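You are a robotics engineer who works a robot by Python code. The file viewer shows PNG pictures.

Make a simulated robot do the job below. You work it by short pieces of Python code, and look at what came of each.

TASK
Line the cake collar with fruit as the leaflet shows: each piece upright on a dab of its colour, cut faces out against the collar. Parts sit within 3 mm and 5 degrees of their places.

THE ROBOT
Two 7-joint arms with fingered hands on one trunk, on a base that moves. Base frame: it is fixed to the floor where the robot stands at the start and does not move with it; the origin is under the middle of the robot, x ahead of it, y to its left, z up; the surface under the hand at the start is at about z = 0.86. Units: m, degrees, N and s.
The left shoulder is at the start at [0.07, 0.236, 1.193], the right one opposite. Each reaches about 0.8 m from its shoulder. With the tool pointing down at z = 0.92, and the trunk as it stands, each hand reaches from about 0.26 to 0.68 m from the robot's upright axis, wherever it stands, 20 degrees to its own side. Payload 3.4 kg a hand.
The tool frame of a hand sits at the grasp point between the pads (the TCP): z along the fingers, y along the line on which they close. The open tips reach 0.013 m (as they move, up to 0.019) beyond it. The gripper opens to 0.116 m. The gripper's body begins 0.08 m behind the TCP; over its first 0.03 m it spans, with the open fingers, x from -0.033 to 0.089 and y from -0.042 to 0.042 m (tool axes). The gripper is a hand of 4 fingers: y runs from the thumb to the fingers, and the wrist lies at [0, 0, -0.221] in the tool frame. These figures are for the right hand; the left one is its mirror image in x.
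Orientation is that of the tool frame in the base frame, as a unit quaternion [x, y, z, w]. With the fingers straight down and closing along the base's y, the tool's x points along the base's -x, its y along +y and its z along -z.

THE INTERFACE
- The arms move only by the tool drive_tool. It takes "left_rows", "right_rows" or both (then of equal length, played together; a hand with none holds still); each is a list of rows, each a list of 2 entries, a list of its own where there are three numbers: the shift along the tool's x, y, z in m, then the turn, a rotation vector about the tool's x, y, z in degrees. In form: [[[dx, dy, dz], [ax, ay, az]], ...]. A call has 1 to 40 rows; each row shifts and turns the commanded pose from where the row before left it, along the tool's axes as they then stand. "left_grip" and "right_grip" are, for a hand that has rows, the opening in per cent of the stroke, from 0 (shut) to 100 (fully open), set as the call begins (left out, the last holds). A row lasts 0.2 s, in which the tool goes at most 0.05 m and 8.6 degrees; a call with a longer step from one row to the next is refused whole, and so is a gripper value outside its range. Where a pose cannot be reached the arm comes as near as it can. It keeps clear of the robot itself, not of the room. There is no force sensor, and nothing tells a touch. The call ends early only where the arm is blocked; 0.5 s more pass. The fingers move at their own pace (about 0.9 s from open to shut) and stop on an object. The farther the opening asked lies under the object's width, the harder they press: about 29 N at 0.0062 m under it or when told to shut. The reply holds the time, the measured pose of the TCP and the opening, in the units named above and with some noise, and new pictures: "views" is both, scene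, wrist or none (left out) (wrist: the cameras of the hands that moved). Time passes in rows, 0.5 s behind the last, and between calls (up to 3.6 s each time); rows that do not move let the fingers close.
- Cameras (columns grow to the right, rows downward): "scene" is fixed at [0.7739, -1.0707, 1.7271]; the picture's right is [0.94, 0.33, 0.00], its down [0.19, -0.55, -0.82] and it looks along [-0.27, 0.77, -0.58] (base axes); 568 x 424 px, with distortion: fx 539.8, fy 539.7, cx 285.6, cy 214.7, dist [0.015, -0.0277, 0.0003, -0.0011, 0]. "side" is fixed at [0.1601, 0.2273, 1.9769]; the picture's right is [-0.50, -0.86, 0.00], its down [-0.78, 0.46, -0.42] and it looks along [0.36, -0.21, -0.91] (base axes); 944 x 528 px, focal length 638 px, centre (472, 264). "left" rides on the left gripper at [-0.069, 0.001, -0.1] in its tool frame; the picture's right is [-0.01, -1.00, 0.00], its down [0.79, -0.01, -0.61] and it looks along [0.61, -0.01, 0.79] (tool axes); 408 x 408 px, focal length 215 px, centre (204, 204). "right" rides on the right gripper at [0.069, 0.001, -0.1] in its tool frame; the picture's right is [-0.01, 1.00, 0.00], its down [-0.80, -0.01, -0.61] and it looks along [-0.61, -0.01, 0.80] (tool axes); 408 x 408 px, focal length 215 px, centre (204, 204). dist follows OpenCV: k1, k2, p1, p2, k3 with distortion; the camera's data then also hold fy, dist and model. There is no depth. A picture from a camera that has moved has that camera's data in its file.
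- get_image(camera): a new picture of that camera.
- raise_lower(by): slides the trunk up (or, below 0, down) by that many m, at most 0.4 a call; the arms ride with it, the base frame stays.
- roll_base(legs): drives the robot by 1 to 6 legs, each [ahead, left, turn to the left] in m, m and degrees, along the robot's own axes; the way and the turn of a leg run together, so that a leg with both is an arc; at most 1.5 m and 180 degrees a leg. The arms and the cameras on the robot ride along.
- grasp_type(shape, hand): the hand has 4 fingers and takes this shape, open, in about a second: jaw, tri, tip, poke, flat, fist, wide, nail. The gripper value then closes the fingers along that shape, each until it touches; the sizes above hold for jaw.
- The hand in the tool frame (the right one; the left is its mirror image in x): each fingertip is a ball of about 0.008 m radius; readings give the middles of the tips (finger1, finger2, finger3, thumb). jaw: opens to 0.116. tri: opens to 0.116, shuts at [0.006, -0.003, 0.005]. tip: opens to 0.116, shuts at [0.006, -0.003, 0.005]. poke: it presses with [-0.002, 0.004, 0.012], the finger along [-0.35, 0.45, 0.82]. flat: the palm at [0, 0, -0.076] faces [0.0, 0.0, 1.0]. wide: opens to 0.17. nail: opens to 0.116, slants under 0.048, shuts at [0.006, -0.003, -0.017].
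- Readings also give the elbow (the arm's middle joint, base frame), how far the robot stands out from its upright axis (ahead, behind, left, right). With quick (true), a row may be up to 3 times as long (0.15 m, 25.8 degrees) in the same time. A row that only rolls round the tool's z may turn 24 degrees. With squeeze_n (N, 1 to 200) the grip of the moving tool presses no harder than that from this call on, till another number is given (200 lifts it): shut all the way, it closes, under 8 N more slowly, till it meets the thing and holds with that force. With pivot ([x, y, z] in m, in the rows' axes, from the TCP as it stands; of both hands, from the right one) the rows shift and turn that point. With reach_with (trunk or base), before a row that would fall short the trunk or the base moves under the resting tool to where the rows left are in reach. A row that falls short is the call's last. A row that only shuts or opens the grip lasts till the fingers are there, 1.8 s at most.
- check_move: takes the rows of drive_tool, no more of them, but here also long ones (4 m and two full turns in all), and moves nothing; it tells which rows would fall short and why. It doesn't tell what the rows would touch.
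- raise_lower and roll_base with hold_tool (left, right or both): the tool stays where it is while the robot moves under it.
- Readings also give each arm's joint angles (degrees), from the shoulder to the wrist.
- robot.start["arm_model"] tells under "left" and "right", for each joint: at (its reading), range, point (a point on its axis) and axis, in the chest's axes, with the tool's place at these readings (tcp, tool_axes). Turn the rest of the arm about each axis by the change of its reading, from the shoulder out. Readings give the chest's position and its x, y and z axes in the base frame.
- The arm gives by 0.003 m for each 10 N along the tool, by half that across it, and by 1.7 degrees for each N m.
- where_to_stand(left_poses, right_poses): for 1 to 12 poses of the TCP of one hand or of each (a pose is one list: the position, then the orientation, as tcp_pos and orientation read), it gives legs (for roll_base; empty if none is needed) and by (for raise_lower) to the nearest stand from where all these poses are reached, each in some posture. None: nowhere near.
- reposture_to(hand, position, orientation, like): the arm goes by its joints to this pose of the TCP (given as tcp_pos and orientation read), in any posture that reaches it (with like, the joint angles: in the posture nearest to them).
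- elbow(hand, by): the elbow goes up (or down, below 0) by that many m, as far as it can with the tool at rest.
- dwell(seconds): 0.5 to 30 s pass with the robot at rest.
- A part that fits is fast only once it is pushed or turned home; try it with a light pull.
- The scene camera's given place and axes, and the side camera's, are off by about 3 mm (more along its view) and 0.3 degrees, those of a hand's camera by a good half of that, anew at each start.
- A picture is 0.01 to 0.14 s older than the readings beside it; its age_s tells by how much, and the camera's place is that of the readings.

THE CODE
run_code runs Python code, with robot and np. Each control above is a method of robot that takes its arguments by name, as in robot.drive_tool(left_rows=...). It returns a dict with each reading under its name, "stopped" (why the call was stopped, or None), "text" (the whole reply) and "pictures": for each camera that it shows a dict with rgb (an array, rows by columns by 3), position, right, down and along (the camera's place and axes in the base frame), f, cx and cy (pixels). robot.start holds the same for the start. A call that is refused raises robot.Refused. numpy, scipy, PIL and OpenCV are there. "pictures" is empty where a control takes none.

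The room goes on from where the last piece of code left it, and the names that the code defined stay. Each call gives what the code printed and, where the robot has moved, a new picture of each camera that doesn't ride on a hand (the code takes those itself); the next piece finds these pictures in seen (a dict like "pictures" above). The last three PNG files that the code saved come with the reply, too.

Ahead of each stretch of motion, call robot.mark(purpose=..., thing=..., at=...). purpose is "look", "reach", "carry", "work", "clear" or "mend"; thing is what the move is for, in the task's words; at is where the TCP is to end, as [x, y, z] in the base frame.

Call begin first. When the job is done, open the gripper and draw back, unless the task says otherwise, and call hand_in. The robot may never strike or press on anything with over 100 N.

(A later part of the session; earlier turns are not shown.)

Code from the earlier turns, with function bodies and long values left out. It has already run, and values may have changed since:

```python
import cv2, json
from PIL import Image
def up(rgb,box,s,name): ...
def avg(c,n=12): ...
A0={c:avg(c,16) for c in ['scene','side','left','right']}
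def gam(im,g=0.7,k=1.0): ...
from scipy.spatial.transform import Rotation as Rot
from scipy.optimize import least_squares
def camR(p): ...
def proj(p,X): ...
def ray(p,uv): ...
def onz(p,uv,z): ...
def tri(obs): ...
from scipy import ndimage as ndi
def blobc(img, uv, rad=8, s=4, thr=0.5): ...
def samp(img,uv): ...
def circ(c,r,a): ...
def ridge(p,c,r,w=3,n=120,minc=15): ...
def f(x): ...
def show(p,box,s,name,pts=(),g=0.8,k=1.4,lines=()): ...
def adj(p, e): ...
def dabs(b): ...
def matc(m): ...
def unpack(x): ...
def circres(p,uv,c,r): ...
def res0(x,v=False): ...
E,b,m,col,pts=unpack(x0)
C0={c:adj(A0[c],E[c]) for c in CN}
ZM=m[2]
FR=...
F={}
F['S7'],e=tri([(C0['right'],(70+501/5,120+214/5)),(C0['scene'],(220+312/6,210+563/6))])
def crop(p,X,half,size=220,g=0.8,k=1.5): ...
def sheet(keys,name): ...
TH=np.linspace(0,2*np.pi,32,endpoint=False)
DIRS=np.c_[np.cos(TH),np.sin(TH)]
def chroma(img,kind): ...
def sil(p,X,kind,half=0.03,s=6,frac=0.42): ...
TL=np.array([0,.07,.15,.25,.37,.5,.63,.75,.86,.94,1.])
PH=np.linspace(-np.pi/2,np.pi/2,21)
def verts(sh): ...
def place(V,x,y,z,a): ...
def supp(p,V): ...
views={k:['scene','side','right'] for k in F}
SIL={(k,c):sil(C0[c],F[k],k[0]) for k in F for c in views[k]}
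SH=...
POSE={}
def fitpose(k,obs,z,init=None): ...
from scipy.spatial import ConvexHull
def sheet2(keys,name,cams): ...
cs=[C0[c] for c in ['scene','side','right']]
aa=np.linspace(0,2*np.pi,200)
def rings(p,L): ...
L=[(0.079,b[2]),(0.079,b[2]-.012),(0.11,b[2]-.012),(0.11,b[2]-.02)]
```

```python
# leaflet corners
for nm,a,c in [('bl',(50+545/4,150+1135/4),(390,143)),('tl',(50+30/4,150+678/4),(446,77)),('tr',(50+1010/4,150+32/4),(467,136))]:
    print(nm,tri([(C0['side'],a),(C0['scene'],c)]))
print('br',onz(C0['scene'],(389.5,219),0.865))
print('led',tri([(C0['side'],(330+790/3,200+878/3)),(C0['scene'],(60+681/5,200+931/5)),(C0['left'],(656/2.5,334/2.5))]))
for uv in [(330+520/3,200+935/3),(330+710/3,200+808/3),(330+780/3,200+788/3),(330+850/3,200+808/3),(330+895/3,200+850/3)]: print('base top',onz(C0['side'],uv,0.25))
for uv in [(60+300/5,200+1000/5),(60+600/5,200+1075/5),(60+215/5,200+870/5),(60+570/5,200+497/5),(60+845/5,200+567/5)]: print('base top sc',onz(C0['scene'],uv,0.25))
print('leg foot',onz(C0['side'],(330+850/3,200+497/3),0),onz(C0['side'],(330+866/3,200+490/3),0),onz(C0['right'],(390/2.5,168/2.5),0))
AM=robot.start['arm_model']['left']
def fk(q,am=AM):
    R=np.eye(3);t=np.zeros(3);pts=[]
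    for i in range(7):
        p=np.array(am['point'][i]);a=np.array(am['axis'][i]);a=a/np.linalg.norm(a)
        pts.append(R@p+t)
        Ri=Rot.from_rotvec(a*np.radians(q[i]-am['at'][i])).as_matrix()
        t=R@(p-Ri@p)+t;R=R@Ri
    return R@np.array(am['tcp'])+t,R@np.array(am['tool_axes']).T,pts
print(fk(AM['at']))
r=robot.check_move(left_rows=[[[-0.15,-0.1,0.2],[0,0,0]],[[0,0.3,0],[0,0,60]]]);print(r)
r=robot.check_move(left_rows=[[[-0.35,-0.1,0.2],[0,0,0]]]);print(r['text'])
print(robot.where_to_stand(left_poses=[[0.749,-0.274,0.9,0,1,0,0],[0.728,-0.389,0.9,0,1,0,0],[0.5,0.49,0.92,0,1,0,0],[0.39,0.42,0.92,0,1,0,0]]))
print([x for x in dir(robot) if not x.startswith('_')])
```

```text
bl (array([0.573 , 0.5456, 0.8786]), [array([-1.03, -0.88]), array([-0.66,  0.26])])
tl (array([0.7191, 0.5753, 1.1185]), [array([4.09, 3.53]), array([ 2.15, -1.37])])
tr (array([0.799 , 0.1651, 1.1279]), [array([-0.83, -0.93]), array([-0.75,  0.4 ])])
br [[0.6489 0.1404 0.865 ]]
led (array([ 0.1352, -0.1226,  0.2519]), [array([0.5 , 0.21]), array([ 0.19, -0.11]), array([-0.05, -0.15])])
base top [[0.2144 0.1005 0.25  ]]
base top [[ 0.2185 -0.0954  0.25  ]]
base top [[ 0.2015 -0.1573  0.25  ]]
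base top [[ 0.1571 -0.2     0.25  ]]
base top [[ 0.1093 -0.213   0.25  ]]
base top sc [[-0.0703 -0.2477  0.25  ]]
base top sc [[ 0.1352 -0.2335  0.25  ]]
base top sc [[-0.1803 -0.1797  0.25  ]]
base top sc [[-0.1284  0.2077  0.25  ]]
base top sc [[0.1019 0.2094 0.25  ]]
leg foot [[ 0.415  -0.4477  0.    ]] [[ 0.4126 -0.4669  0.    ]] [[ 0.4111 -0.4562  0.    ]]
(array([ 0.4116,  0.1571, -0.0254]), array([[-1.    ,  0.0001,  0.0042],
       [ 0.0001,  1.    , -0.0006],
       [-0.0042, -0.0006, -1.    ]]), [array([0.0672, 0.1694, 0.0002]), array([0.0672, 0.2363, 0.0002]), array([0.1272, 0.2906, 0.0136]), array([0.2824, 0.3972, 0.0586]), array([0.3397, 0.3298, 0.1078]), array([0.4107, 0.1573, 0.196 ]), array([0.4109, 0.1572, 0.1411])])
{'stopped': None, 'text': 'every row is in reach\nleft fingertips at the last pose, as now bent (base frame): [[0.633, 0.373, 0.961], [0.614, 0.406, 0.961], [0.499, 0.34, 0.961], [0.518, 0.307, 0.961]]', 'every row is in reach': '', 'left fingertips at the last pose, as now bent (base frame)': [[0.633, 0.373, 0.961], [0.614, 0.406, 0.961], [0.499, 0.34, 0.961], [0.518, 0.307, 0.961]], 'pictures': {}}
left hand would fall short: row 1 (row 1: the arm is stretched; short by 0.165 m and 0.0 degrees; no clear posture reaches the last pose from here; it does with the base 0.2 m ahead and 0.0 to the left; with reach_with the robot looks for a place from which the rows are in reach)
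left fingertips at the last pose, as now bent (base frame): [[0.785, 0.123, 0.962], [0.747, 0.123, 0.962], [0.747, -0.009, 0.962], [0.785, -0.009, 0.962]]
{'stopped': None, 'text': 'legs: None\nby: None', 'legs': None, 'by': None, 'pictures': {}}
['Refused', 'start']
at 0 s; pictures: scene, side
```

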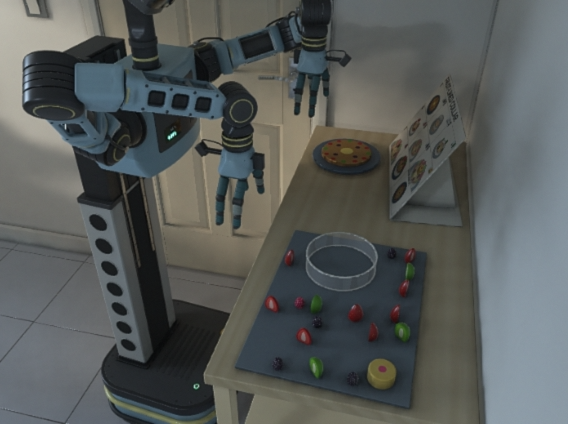

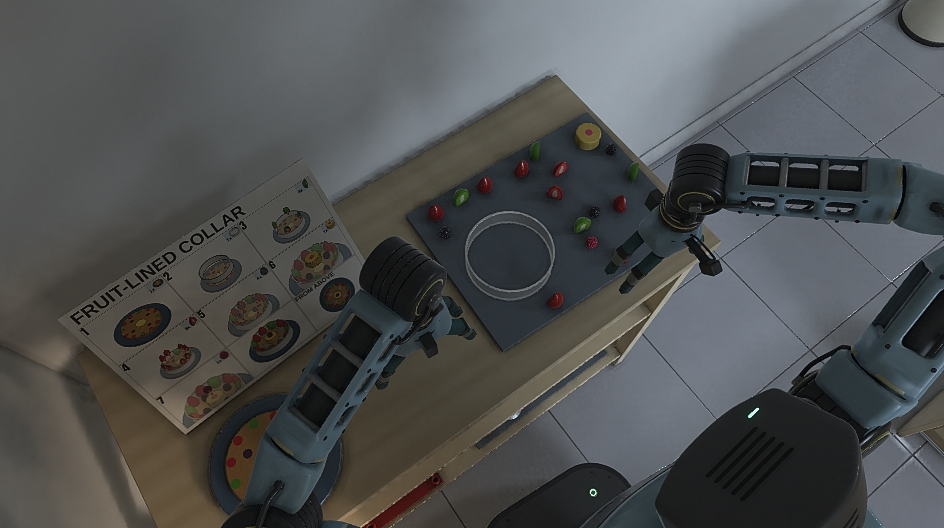

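```python
show(C0['side'],(740,330,944,528),4,'a.png',k=1.5)
show(C0['left'],(270,90,408,330),4,'b.png',k=1.5)
print(onz(C0['side'],(897,436),0),onz(C0['right'],(660/2.5,20/2.5),0.1),onz(C0['right'],(660/2.5,20/2.5),0.15),onz(C0['right'],(660/2.5,20/2.5),0.05))
def Rz(d): return Rot.from_euler('z',d,degrees=True).as_matrix()
RD=np.diag([-1.,1,-1])
def toolR(cam_az,lean=0,lean_az=0):
    # left hand; cam_az: compass direction (deg) from the TCP to the camera side (tool -x). lean: wrist leans toward lean_az
    ax=np.array([-np.sin(np.radians(lean_az)),np.cos(np.radians(lean_az)),0])
    return Rot.from_rotvec(ax*np.radians(lean)).as_matrix()@Rz(cam_az)@RD
def rows_from(p0,R0,poses):
    rows=[]
    for p,R in poses:
        rows.append([list(map(float,R0.T@(p-p0))),list(map(float,np.degrees(Rot.from_matrix(R0.T@R).as_rotvec())))]);p0,R0=p,R
    return rows
p_s=np.array(robot.start['left_tcp_pos']);R_s=Rot.from_quat(robot.start['left_orientation']).as_matrix()
def edge_x(y): return 0.4004-(y+0.4831)*0.0906
def stand(sy,h,gap=0.02):
    rel=np.radians(5.2-h);sup=0.13*(abs(np.cos(rel))+abs(np.sin(rel)))+0.11+gap
    off=Rz(h)@[0.069,0.236,0];by=sy-off[1];bx=edge_x(by)-sup/np.cos(np.radians(5.2))
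    return np.array([bx,by,h]),np.array([bx,by,0])+off
def emu(st,poses,dz=0):
    Q=Rz(st[2]).T
    return robot.check_move(left_rows=rows_from(p_s,R_s,[(Q@(np.array(p)-[st[0],st[1],dz]),Q@R) for p,R in poses]))['text'].split('\nleft fingertips')[0]
for h,sy in [(-15,0.05),(-25,0.02),(-35,0.0),(-45,-0.02)]:
    st,shd=stand(sy,h);print(h,st,shd)
    tg={'far1':(.51,.485),'far2':(.46,.506),'near':(.385,.41),'K0':(.735,-.085),'K1':(.749,-.274),'K2':(.607,-.417),'S2':(.727,-.226),'S3':(.69,-.294),'pine':(.728,-.389),'B3':(.532,-.427)}
    for k,v in tg.items():
        t=emu(st,[((.5,.1,1.0),toolR(h)),((*v,.96),toolR(h)),((*v,.90),toolR(h))],-0.04)
        print('  ',k,round(np.hypot(v[0]-shd[0],v[1]-shd[1]),3),t[:110])
```

```text
[[-0.2009 -1.0629 -0.    ]] [[ 0.2179 -0.0012  0.1   ]] [[ 0.2223 -0.0115  0.15  ]] [[0.2135 0.0091 0.05  ]]
-15 [  0.073   -0.1601 -15.    ] [0.2007 0.05   0.    ]
   far1 0.534 every row is in reach
   far2 0.525 every row is in reach
   near 0.404 every row is in reach
   K0 0.551 every row is in reach
   K1 0.637 left hand would fall short: row 2, 3 (row 2: the arm is stretched; short by 0.06 m and 0.0 degrees; no clear p
   K2 0.619 left hand would fall short: row 2, 3 (row 2: joint 2 at its end (1 is at the shoulder); short by 0.045 m and 0
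   S2 0.594 left hand would fall short: row 2, 3 (row 2: the arm is stretched; short by 0.013 m and 0.0 degrees; no clear 
   S3 0.598 left hand would fall short: row 2, 3 (row 2: the arm is stretched; short by 0.018 m and 0.0 degrees; no clear 
   pine 0.686 left hand would fall short: row 2, 3 (row 2: the arm is stretched; short by 0.118 m and 0.0 degrees; no clear 
   B3 0.581 left hand would fall short: row 2, 3 (row 2: joint 2 at its end (1 is at the shoulder); short by 0.01 m and 0.
-25 [  0.0625  -0.1647 -25.    ] [0.2248 0.02   0.    ]
   far1 0.545 every row is in reach
   far2 0.54 every row is in reach
   near 0.422 every row is in reach
   K0 0.521 every row is in reach
   K1 0.601 left hand would fall short: row 2, 3 (row 2: the arm is stretched; short by 0.021 m and 0.0 degrees; no clear 
   K2 0.581 every row is in reach
   S2 0.559 every row is in reach
   S3 0.561 every row is in reach
   pine 0.648 left hand would fall short: row 2, 3 (row 2: the arm is stretched; short by 0.075 m and 0.0 degrees; no clear 
   B3 0.542 every row is in reach
-35 [  0.0561  -0.1537 -35.    ] [0.2479 0.     0.    ]
   far1 0.551 every row is in reach
   far2 0.549 every row is in reach
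   near 0.432 left hand would fall short: row 2, 3 (row 2: joint 2, 6 at its end (1 is at the shoulder); short by 0.21 m and
   K0 0.494 every row is in reach
   K1 0.571 every row is in reach
   K2 0.55 every row is in reach
   S2 0.53 every row is in reach
   S3 0.531 every row is in reach
   pine 0.618 left hand would fall short: row 2, 3 (row 2: the arm is stretched; short by 0.042 m and 0.0 degrees; no clear 
   B3 0.513 every row is in reach
-45 [  0.0548  -0.1381 -45.    ] [ 0.2704 -0.02    0.    ]
   far1 0.559 left hand would fall short: row 2, 3 (row 2: joint 2, 6 at its end (1 is at the shoulder); short by 0.357 m an
   far2 0.559 left hand would fall short: row 2, 3 (row 2: joint 2, 6 at its end (1 is at the shoulder); short by 0.386 m an
   near 0.445 left hand would fall short: row 2, 3 (row 2: joint 2, 6 at its end (1 is at the shoulder); short by 0.317 m an
   K0 0.469 every row is in reach
   K1 0.542 every row is in reach
   K2 0.52 every row is in reach
   S2 0.501 every row is in reach
   S3 0.501 every row is in reach
   pine 0.588 left hand would fall short: row 2, 3 (row 2: the arm is stretched; short by 0.007 m and 0.0 degrees; no clear 
   B3 0.484 every row is in reach
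at 0 s; pictures: scene, side, a.png, b.png
```

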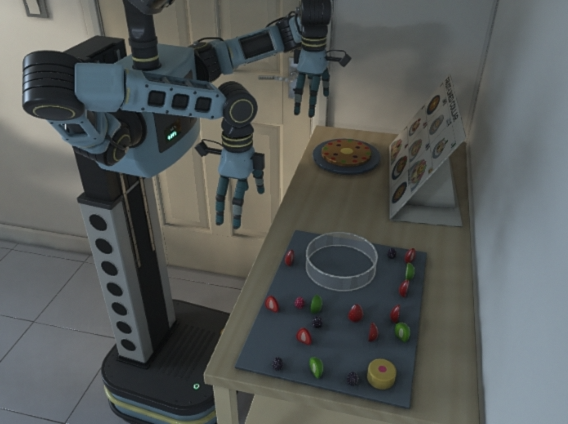

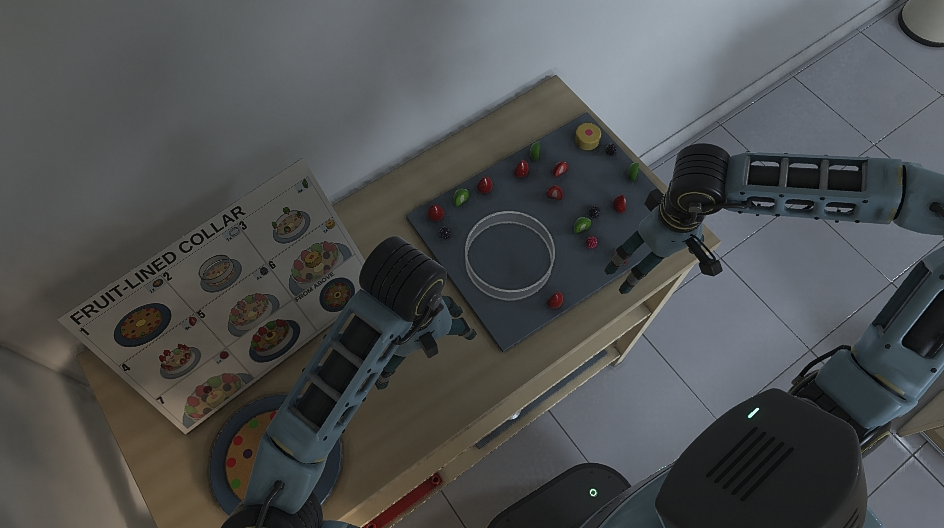

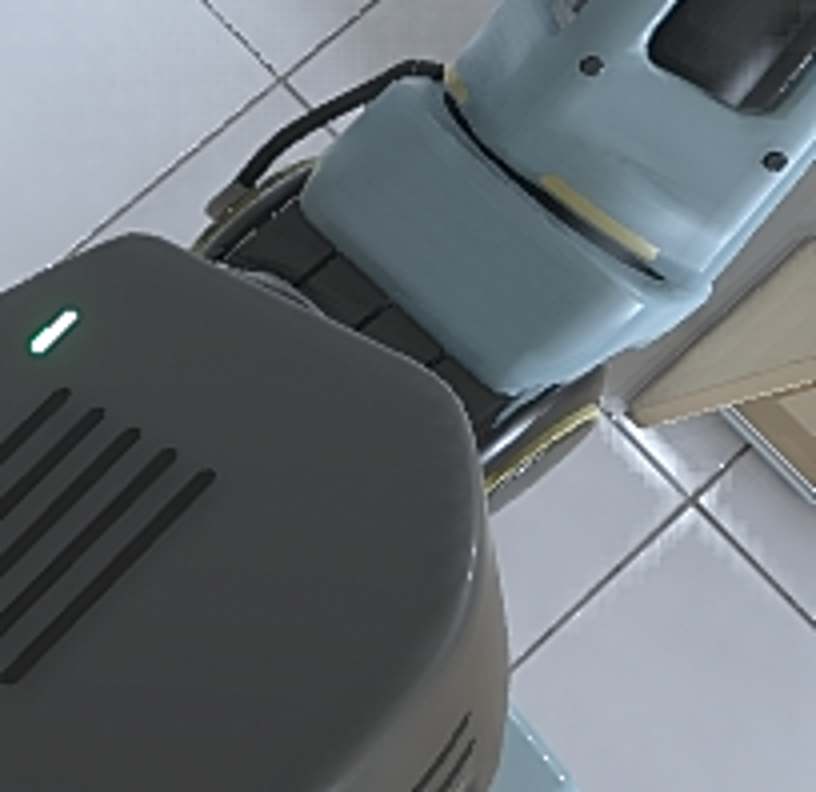

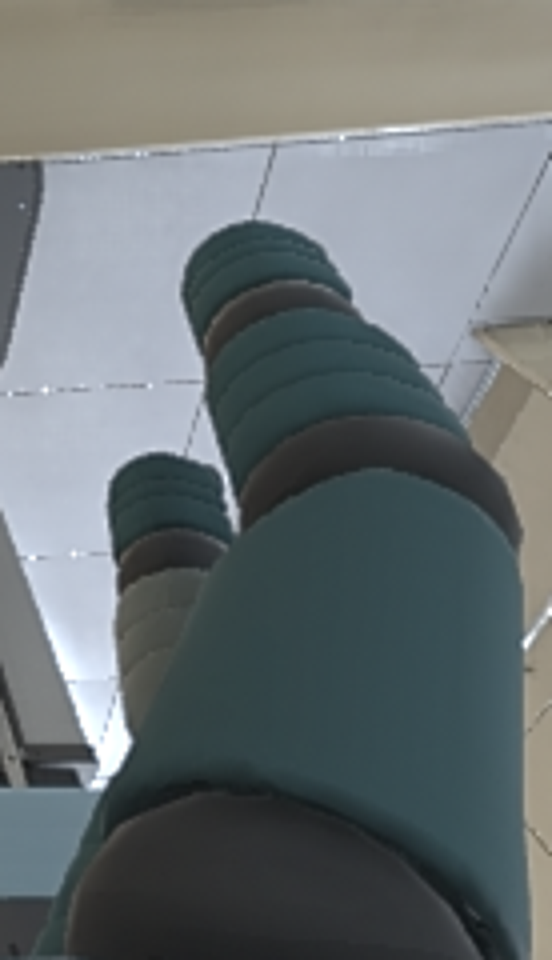

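```python
r=robot.get_image(camera='left');print(r['text']);print(r.keys())
ps=[robot.get_image(camera='left')['pictures']['left'] for i in range(12)]
print(np.array([p['position'] for p in ps]).std(0),np.array([p['along'] for p in ps]).std(0),np.array([p['position'] for p in ps]).mean(0))
print(np.array([np.r_[p['position'],p['along']] for p in ps])[:4])
```

```text
taken
dict_keys(['stopped', 'text', 'taken', 'pictures'])
[0. 0. 0.] [0. 0. 0.] [0.4839 0.1575 1.2661]
[[ 0.4839  0.1575  1.2661 -0.6073 -0.005  -0.7944]
 [ 0.4839  0.1575  1.2661 -0.6073 -0.005  -0.7944]
 [ 0.4839  0.1575  1.2661 -0.6073 -0.005  -0.7944]
 [ 0.4839  0.1575  1.2661 -0.6073 -0.005  -0.7944]]
at 0 s; pictures: none, as the robot has not moved
```

```python
LOG=[]
ST={'r':robot.start}
def upd(r,show_=True):
    ST['r']=r;LOG.append({k:v for k,v in r.items() if k not in('pictures',)})
    ST['p']=np.array(r['left_tcp_pos']);ST['R']=Rot.from_quat(r['left_orientation']).as_matrix()
    if show_:
        R=ST['R']
        print('t',r['t'],'stop',r['stopped'],'p',ST['p'],'camaz %.2f'%np.degrees(np.arctan2(-R[1,0],-R[0,0])),'z',R[:,2],'w',r['left_gripper_width'],'q',r['left_joint angles'],'base',r['robot x, y, heading'],'chest',r['chest position'])
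    return r
def leg_to(x,y,h):
    bx,by,bh=ST['r']['robot x, y, heading'];d=np.array([x-bx,y-by,0]);th=h-bh
    v=Rz(bh+th/2).T@d/np.sinc(th/360)
    return [float(v[0]),float(v[1]),float(th)]
upd(robot.start)
robot.mark(purpose='reach',thing='cake collar',at=[0.574,-0.1005,0.91])
L=leg_to(0.078,-0.155,-20);print(L)
r=upd(robot.roll_base(legs=[L]));print(r['text'])
r=upd(robot.grasp_type(shape='wide',hand='left'));print(r['left_fingertips'])
```

```text
t 0.0 stop None p [0.4171 0.1571 1.1664] camaz -0.00 z [ 0.002  0.    -1.   ] w 0.1159 q [102.5, 41.4, -69.4, 103.4, -72.9, 115.2, -22.5] base [0.0011, -0.0026, 0.3] chest [0.0025, 0.0014, 1.1928]
[0.10237199509135257, -0.13771742443183868, -20.3]
t 2.2 stop None p [ 0.5194 -0.1469  1.1658] camaz -20.04 z [-0.0016  0.0023 -1.    ] w 0.1159 q [102.5, 41.4, -69.4, 103.3, -72.8, 115.2, -22.5] base [0.0745, -0.1534, -19.9] chest [0.078, -0.1533, 1.1936]
t: 2.2
left_tcp_pos: [0.5194, -0.1469, 1.1658]
left_orientation: [0.174, 0.985, 0.001, -0.001]
left_gripper_width: 0.1159
left_shape: jaw
left_fingertips: [[-0.0191, 0.0665, 0.005], [0.019, 0.0663, 0.0051], [0.019, -0.0663, 0.0045], [-0.0191, -0.0657, 0.005]]
left_joint angles: [102.5, 41.4, -69.4, 103.3, -72.8, 115.2, -22.5]
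left_elbow: [0.4773, 0.1223, 1.2528]
right_tcp_pos: [0.3566, -0.4956, 1.0932]
right_orientation: [0.174, 0.985, -0.001, -0.001]
right_gripper_width: 0.116
right_shape: jaw
right_fingertips: [[0.0191, 0.066, 0.0047], [-0.0187, 0.0658, 0.0055], [-0.0195, -0.0661, 0.0047], [0.0189, -0.0668, 0.005]]
right_joint angles: [-15.3, 136.8, 28.2, 121.7, -47.8, 72.4, 133.2]
right_elbow: [0.0739, -0.5904, 1.3897]
trunk travel left (down, up): [-0.7, 0.24]
robot x, y, heading: [0.0745, -0.1534, -19.9]
stands out: [0.512, 0.263, 0.469, 0.489]
chest position: [0.078, -0.1533, 1.1936]
chest axes: [[0.9399, -0.3415, -0.0019], [0.3415, 0.9399, -0.0005], [0.002, -0.0002, 1.0]]
t 3.1 stop None p [ 0.5203 -0.1477  1.1659] camaz -20.04 z [-0.0016  0.0023 -1.    ] w 0.1698 q [102.5, 41.4, -69.4, 103.3, -72.8, 115.2, -22.5] base [0.0745, -0.1534, -19.9] chest [0.0764, -0.1548, 1.1942]
[[-0.0195, 0.0929, -0.0131], [0.0195, 0.0943, -0.0127], [0.0197, -0.0941, -0.0135], [-0.0189, -0.094, -0.0139]]
at 3 s; pictures: scene, side
```

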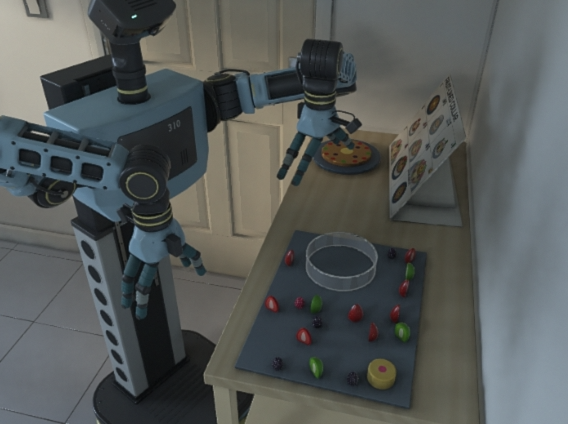

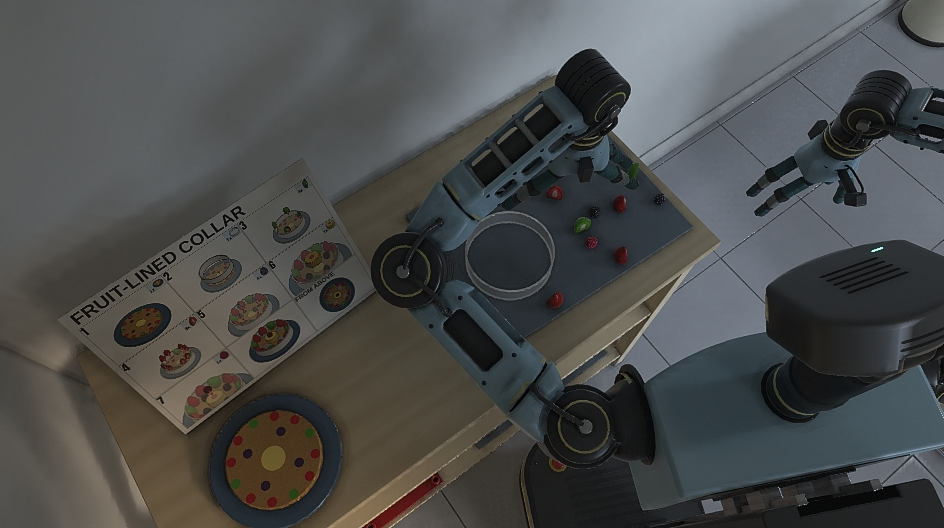

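```python
A1={c:avg(c,10) for c in ['scene','side','left','right']}
def mount(p): return ST['R'].T@(p['position']-ST['p']), ST['R'].T@p['along'],ST['R'].T@p['right']
print(mount(A1['left']))
def slerp(R0,R1,s): return R0@Rot.from_rotvec(Rot.from_matrix(R0.T@R1).as_rotvec()*s).as_matrix()
def ease(n): 
    s=np.arange(1,n+1)/n; return 0.35*s+0.65*(3*s*s-2*s**3)
CMD={'p':np.array([0.5198,-0.1473,1.1659]),'R':toolR(-20.04)}
def play(poses,grip=None,show_=True,**kw):
    rows=rows_from(CMD['p'],CMD['R'],poses)
    if grip is not None: kw['left_grip']=float(grip)
    r=robot.drive_tool(left_rows=rows,**kw)
    CMD['p'],CMD['R']=np.array(poses[-1][0],float),poses[-1][1]
    upd(r,show_)
    e=ST['p']-CMD['p'];er=np.degrees(Rot.from_matrix(ST['R']@CMD['R'].T).as_rotvec())
    if show_: print('   err mm',(e*1000).round(1),'deg',er.round(2))
    if r['stopped'] or 'short' in r['text']: print(r['text'])
    return r
def line(p1,R1=None,v=0.035,w=6.0,n=None,p0=None,R0=None):
    p0=CMD['p'] if p0 is None else np.array(p0);R0=CMD['R'] if R0 is None else R0;R1=R0 if R1 is None else R1;p1=np.array(p1,float)
    if n is None: n=int(max(1,np.ceil(np.linalg.norm(p1-p0)/v),np.ceil(np.degrees(Rot.from_matrix(R0.T@R1).magnitude())/w)))
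    return [(p0+(p1-p0)*s,slerp(R0,R1,s)) for s in ease(n)]
def chk(poses):
    return robot.check_move(left_rows=rows_from(CMD['p'],CMD['R'],poses))['text'].split('\nleft fingertips')[0]
P_=line([col[0],col[1],0.975]);print(chk(P_))
r=play(P_)
A2={c:avg(c,10) for c in ['scene','side','left']}
print(mount(A2['left']))
show(A1['left'],(0,0,408,408),2.5,'a.png');show(A2['left'],(0,0,408,408),3,'b.png')
```

```text
(array([-0.0678,  0.0005, -0.101 ]), array([ 0.6064, -0.0066,  0.7952]), array([-0.0087, -1.    , -0.0015]))
every row is in reach
t 5.6 stop None p [ 0.5743 -0.1006  0.9773] camaz -20.04 z [-0.0016  0.0023 -1.    ] w 0.1697 q [88.9, 56.2, -87.5, 109.9, -90.1, 91.6, -36.3] base [0.0745, -0.1534, -19.9] chest [0.0764, -0.1545, 1.194]
   err mm [ 0.2 -0.1  2.3] deg [0.13 0.09 0.  ]
(array([-0.0676,  0.0005, -0.1009]), array([ 0.6064, -0.007 ,  0.7951]), array([-0.0086, -1.    , -0.0022]))
at 6 s; pictures: scene, side, a.png, b.png
```

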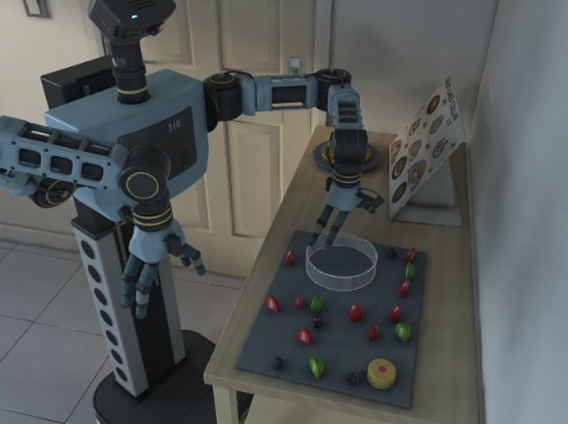

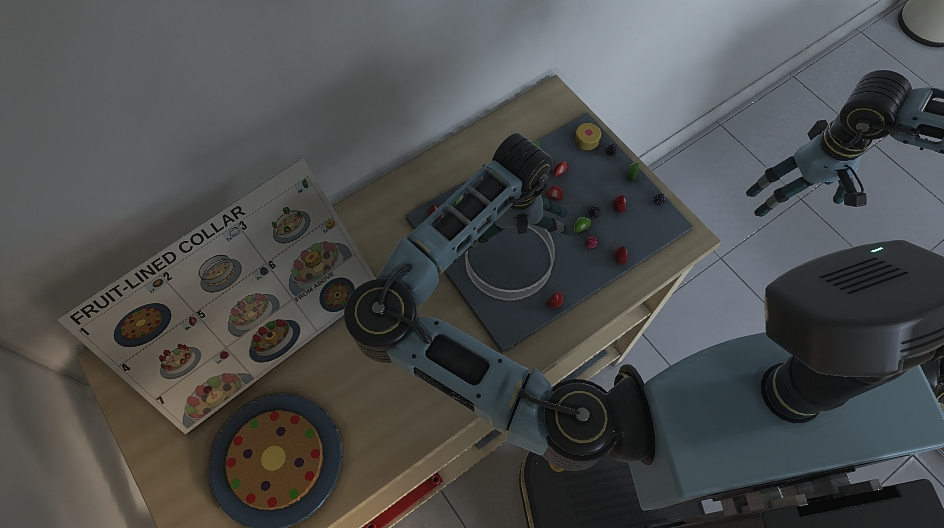

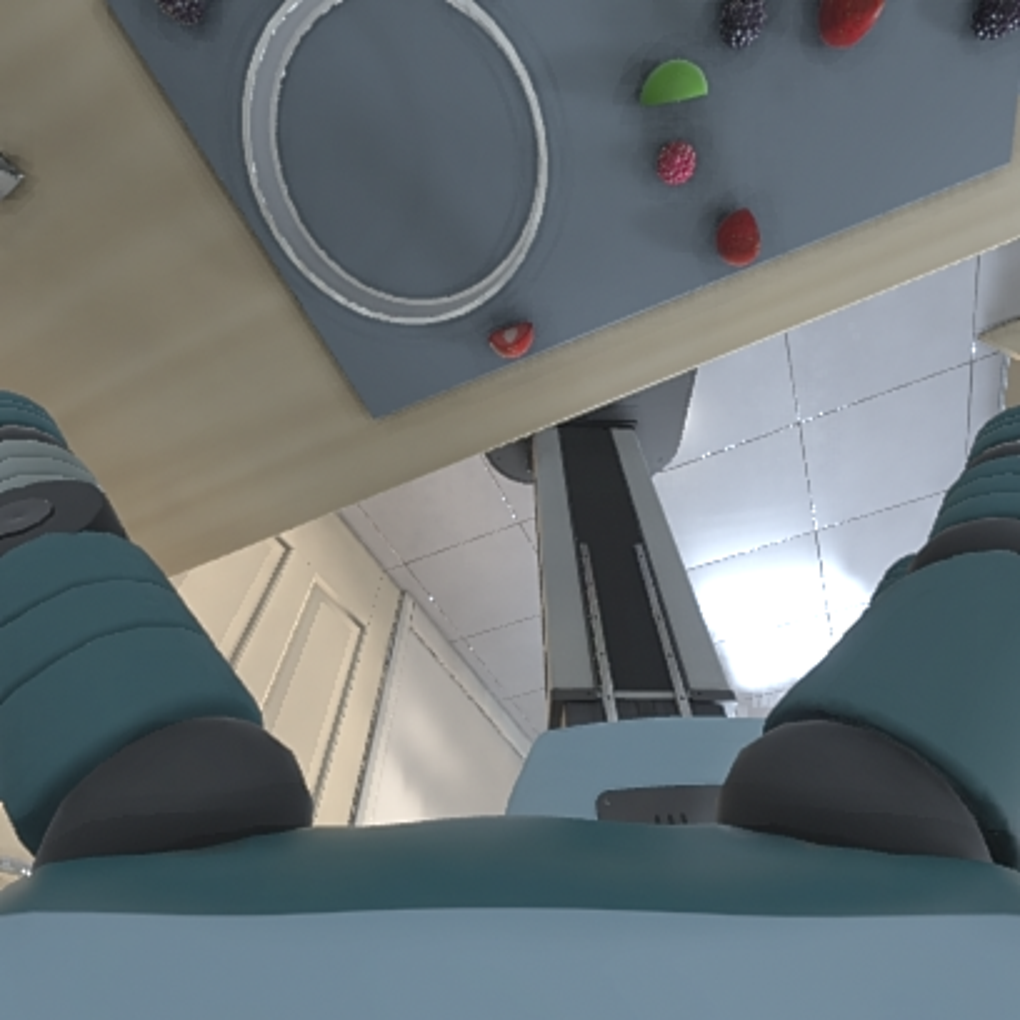

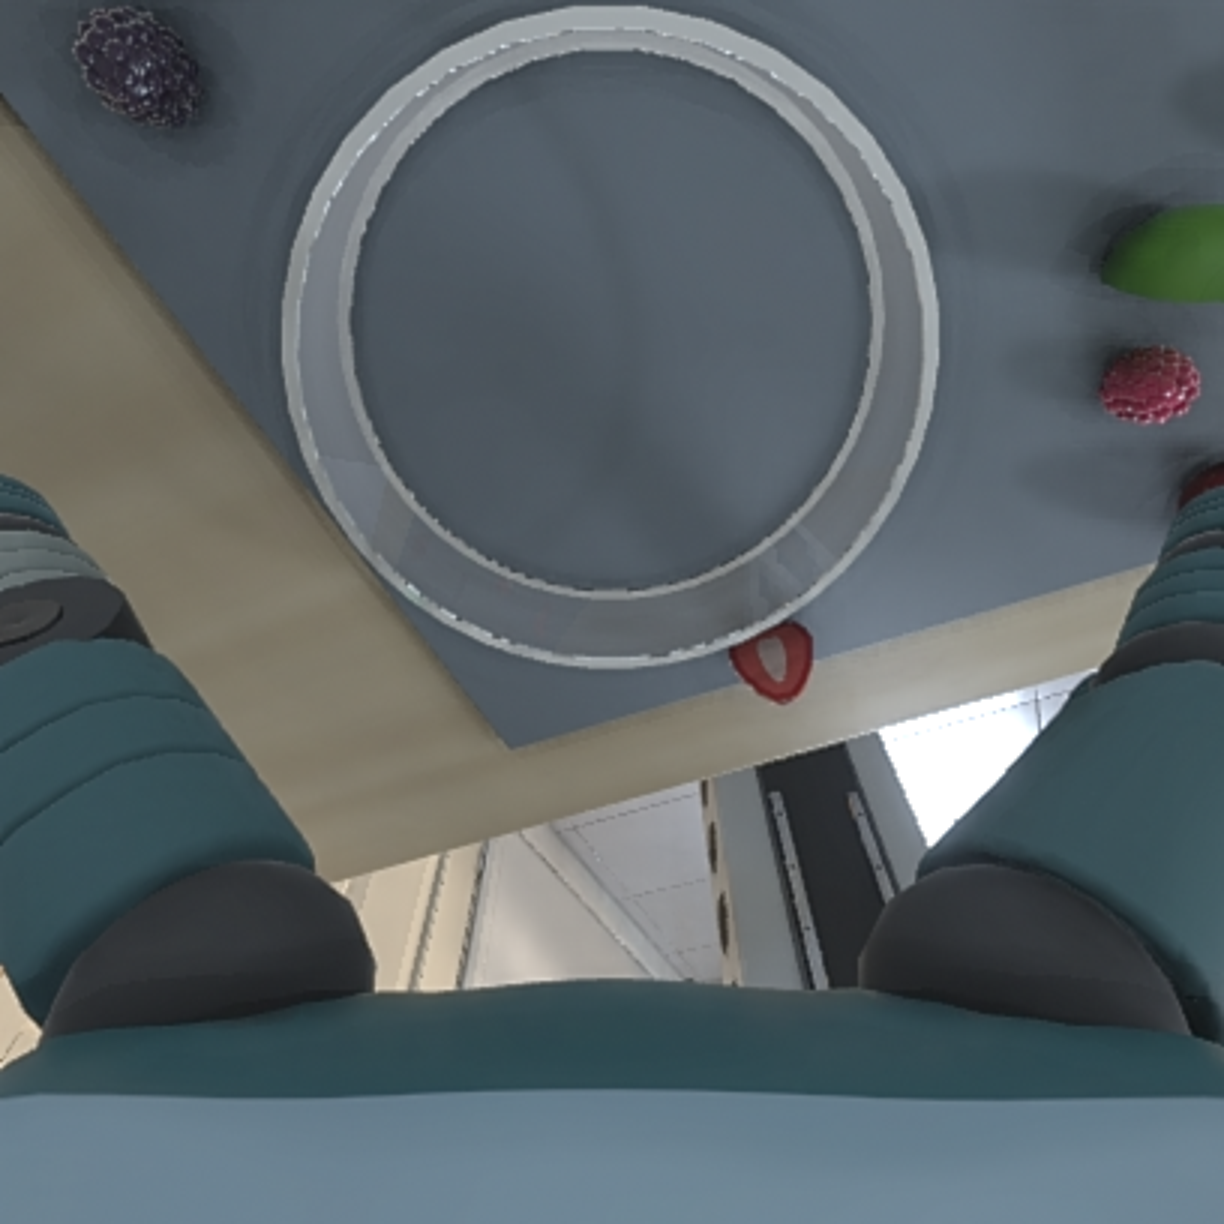

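```python
A2b=avg('left',10)
print(A2['left']['position'],A2b['position'],A2['left']['along'],A2b['along'],A2b['age_s'])
print(np.abs(A2b['f32']-A2['left']['f32']).mean())
pL=adj(A2b,E['left'])
show(pL,(60,0,350,250),5,'a.png',lines=[proj(pL,circ((col[0],col[1],z),r,aa)) for r,z in [(col[2],col[3]),(col[2],col[4])]])
show(A1['side'],(195,385,355,528),8,'b.png',pts=[proj(adj(A1['side'],E['side']),np.array(list(dabs(b).values())))],k=1.8)
```

```text
[ 0.6382 -0.1235  1.078 ] [ 0.6382 -0.1235  1.078 ] [-0.5734  0.203  -0.7937] [-0.5734  0.203  -0.7937] 0.024
0.5227937
at 6 s; pictures: a.png, b.png
```

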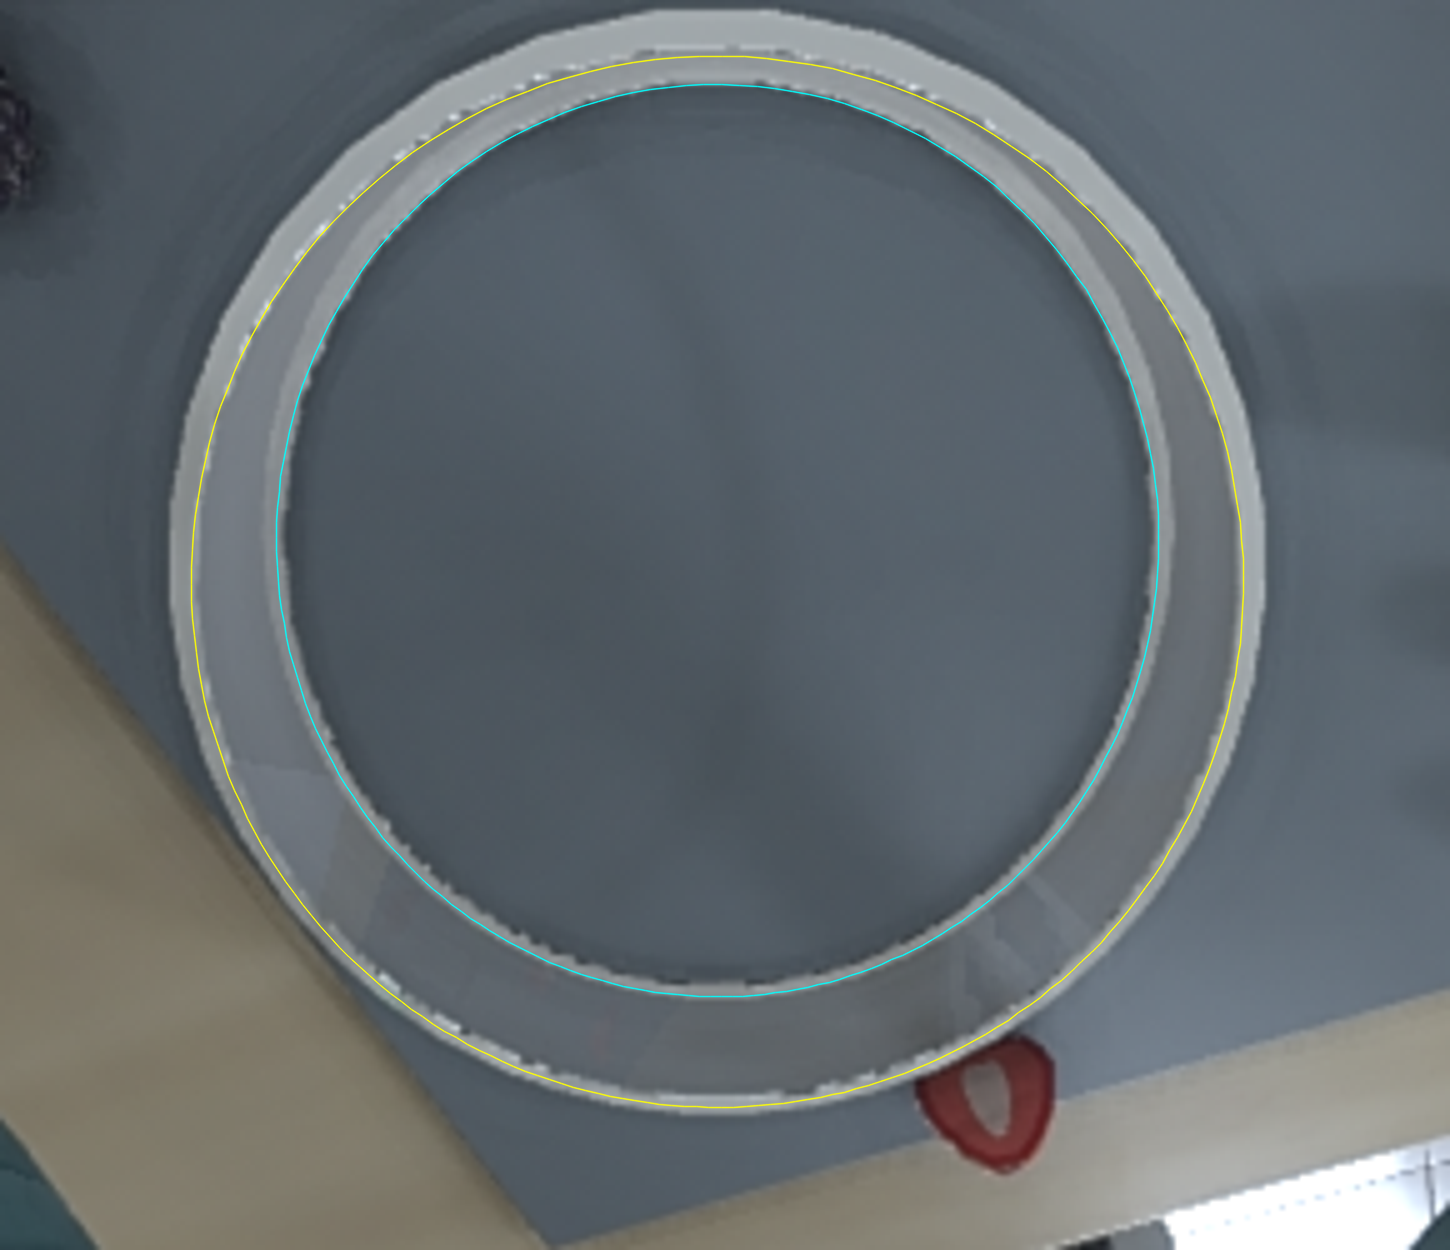

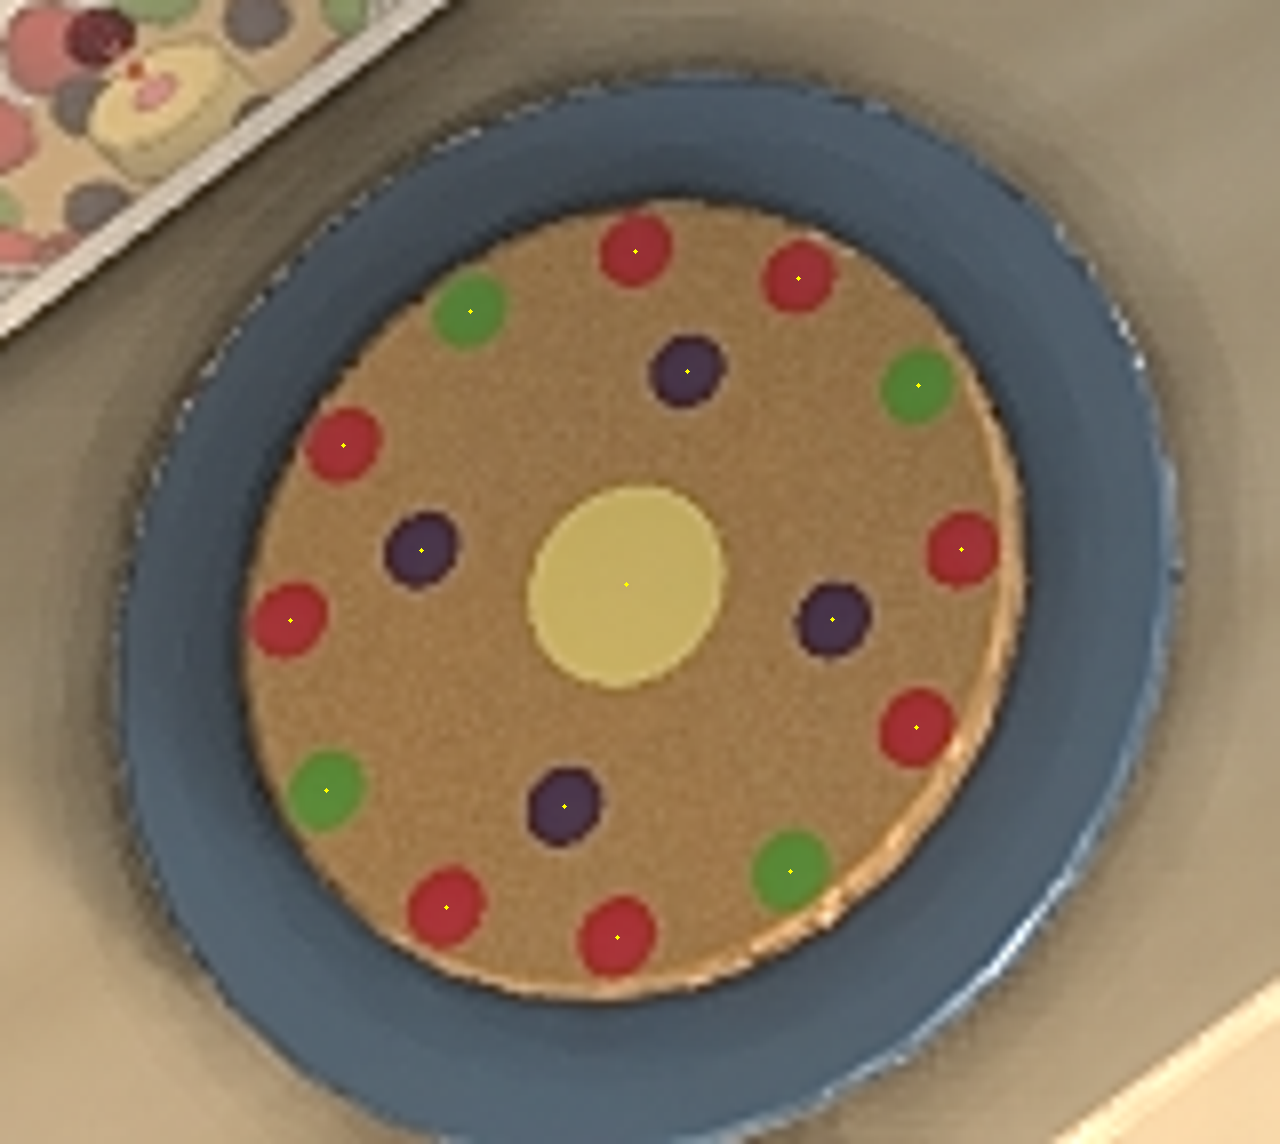

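```python
def edges(p,img,c,r,sign,w=4,n=160,ming=4,a=None,sig=0.7):
    # sign +1: brighter toward the outside of the circle
    g=ndi.gaussian_filter(img,sig)
    if a is None: a=np.linspace(0,2*np.pi,n,endpoint=False)
    u=proj(p,circ(c,r,a));t=proj(p,circ(c,r,a+1e-3))-u;t/=np.linalg.norm(t,axis=1,keepdims=True);nn=np.c_[-t[:,1],t[:,0]]
    o=proj(p,circ(c,r+1e-3,a))-u;nn*=np.sign((nn*o).sum(1))[:,None]
    s=np.linspace(-w,w,int(w*20)+1)
    pr=ndi.map_coordinates(g,[u[:,1,None]+nn[:,1,None]*s-.5,u[:,0,None]+nn[:,0,None]*s-.5],order=3,mode='nearest')
    d=sign*np.gradient(pr,s,axis=1);k=d.argmax(1)
    ok=(k>1)&(k<len(s)-2)&(d.max(1)>ming)&(u>2).all(1)&(u[:,0]<img.shape[1]-2)&(u[:,1]<img.shape[0]-2)
    return (u+nn*s[k][:,None])[ok]
g=A2b['f32'].mean(2)
y=np.array([col[0],col[1],col[3]+.003,col[4],0.0842,0.0802,0.0802,0.0842])
for it in range(3):
    e_to=edges(pL,g,(y[0],y[1],y[2]),y[4],-1,w=4 if it==0 else 2);e_bi=edges(pL,g,(y[0],y[1],y[3]),y[5],1,w=4 if it==0 else 2)
    def f(x):
        return np.r_[circres(pL,e_to,(x[0],x[1],x[2]),x[4]),circres(pL,e_bi,(x[0],x[1],x[3]),x[5])]
    s=least_squares(f,y[:6],loss='soft_l1',f_scale=.3,x_scale=.001);y[:6]=s.x;print(y,np.sqrt(np.mean(s.fun**2)))
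for rr in [(0.084,0.080),(0.0845,0.0805),(0.0835,0.0805)]:
    def f(x): return np.r_[circres(pL,e_to,(x[0],x[1],x[2]),rr[0]),circres(pL,e_bi,(x[3],x[4],x[5]),rr[1])]
    s=least_squares(f,y[[0,1,2,0,1,3]],loss='soft_l1',f_scale=.3,x_scale=.001);print(rr,s.x,np.sqrt(np.mean(s.fun**2)))
show(pL,(60,0,350,250),5,'a.png',pts=[e_to,e_bi])
show(pL,(80,60,160,170),10,'b.png',g=1,k=1.7)
```

```text
[ 0.5808 -0.103   0.9255  0.8883  0.0773  0.0739  0.0802  0.0842] 0.22154219600209554
[ 0.6287 -0.1201  1.0511  1.0446  0.0135  0.0129  0.0802  0.0842] 0.226019015991475
[ 0.6363 -0.1228  1.0711  1.0694  0.0034  0.0032  0.0802  0.0842] 0.22761543131034173
(0.084, 0.08) [ 0.5758 -0.1011  0.9122  0.576  -0.1014  0.8727] 0.2028016715967913
(0.0845, 0.0805) [ 0.5754 -0.1009  0.9112  0.6442 -0.1367  0.9229] 39.58185869301479
(0.0835, 0.0805) [ 0.5761 -0.1012  0.9132  0.5756 -0.1013  0.8714] 0.20280167159450552
at 6 s; pictures: a.png, b.png
```

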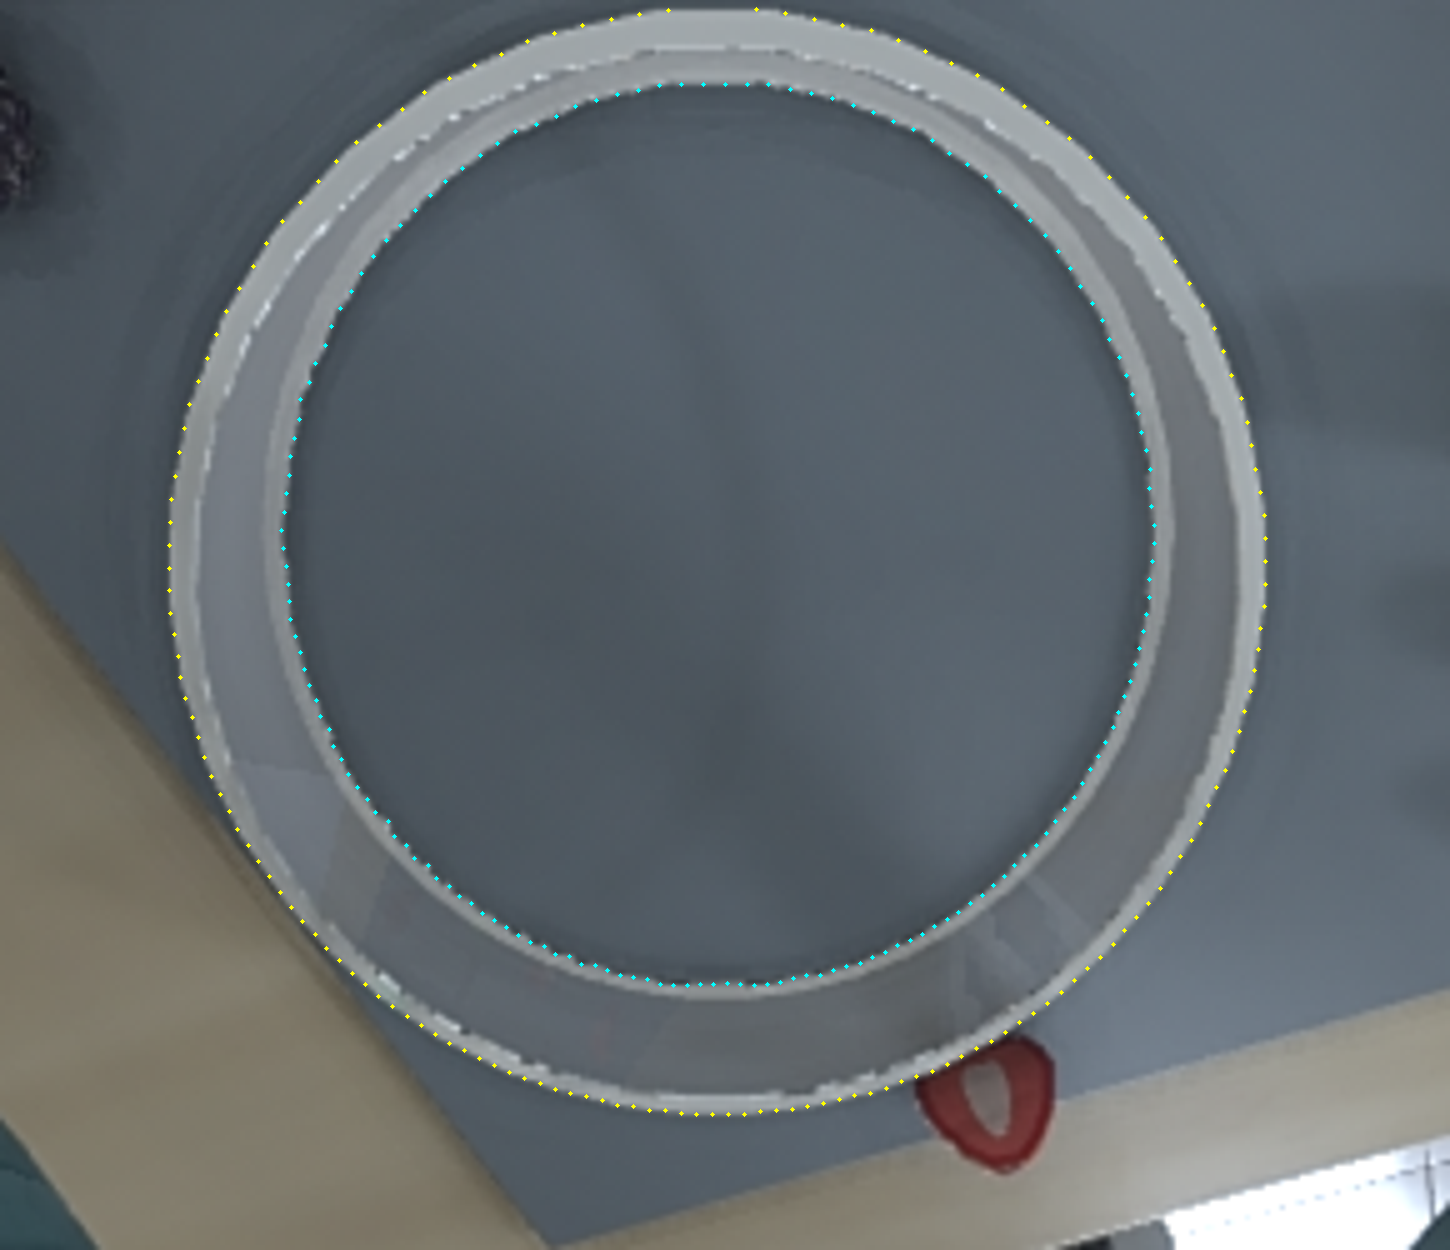

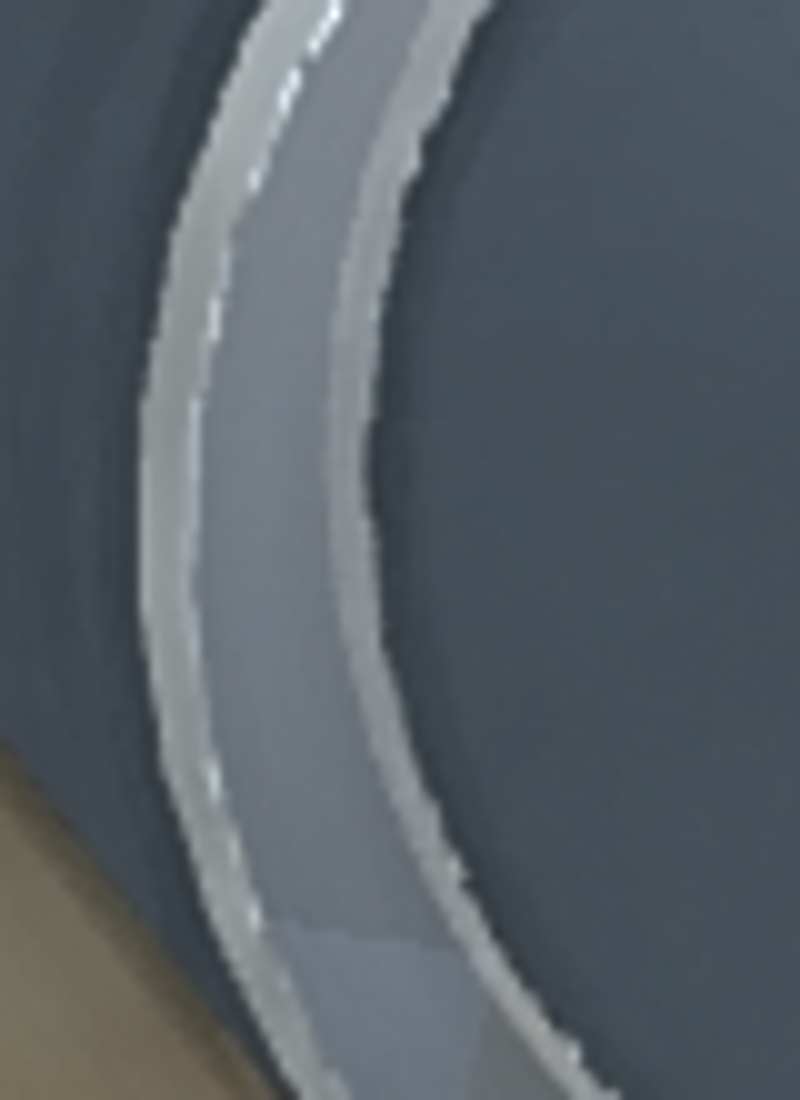

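```python
i1=show(A1['scene'],(265,95,375,200),7,None,k=1.8)
i2=show(A2['scene'],(290,170,400,275),7,None,k=1.8)
Image.fromarray(np.hstack([i1,i2])).save('a.png')
i1=show(A1['scene'],(110,220,220,325),7,None,k=2.2)
i2=show(A1['side'],(735,120,845,225),7,None,k=1.8)
Image.fromarray(np.hstack([i1,i2])).save('b.png')
show(A1['right'],(0,0,408,408),2.5,'c.png')
```

```text
at 6 s; pictures: a.png, b.png, c.png
```

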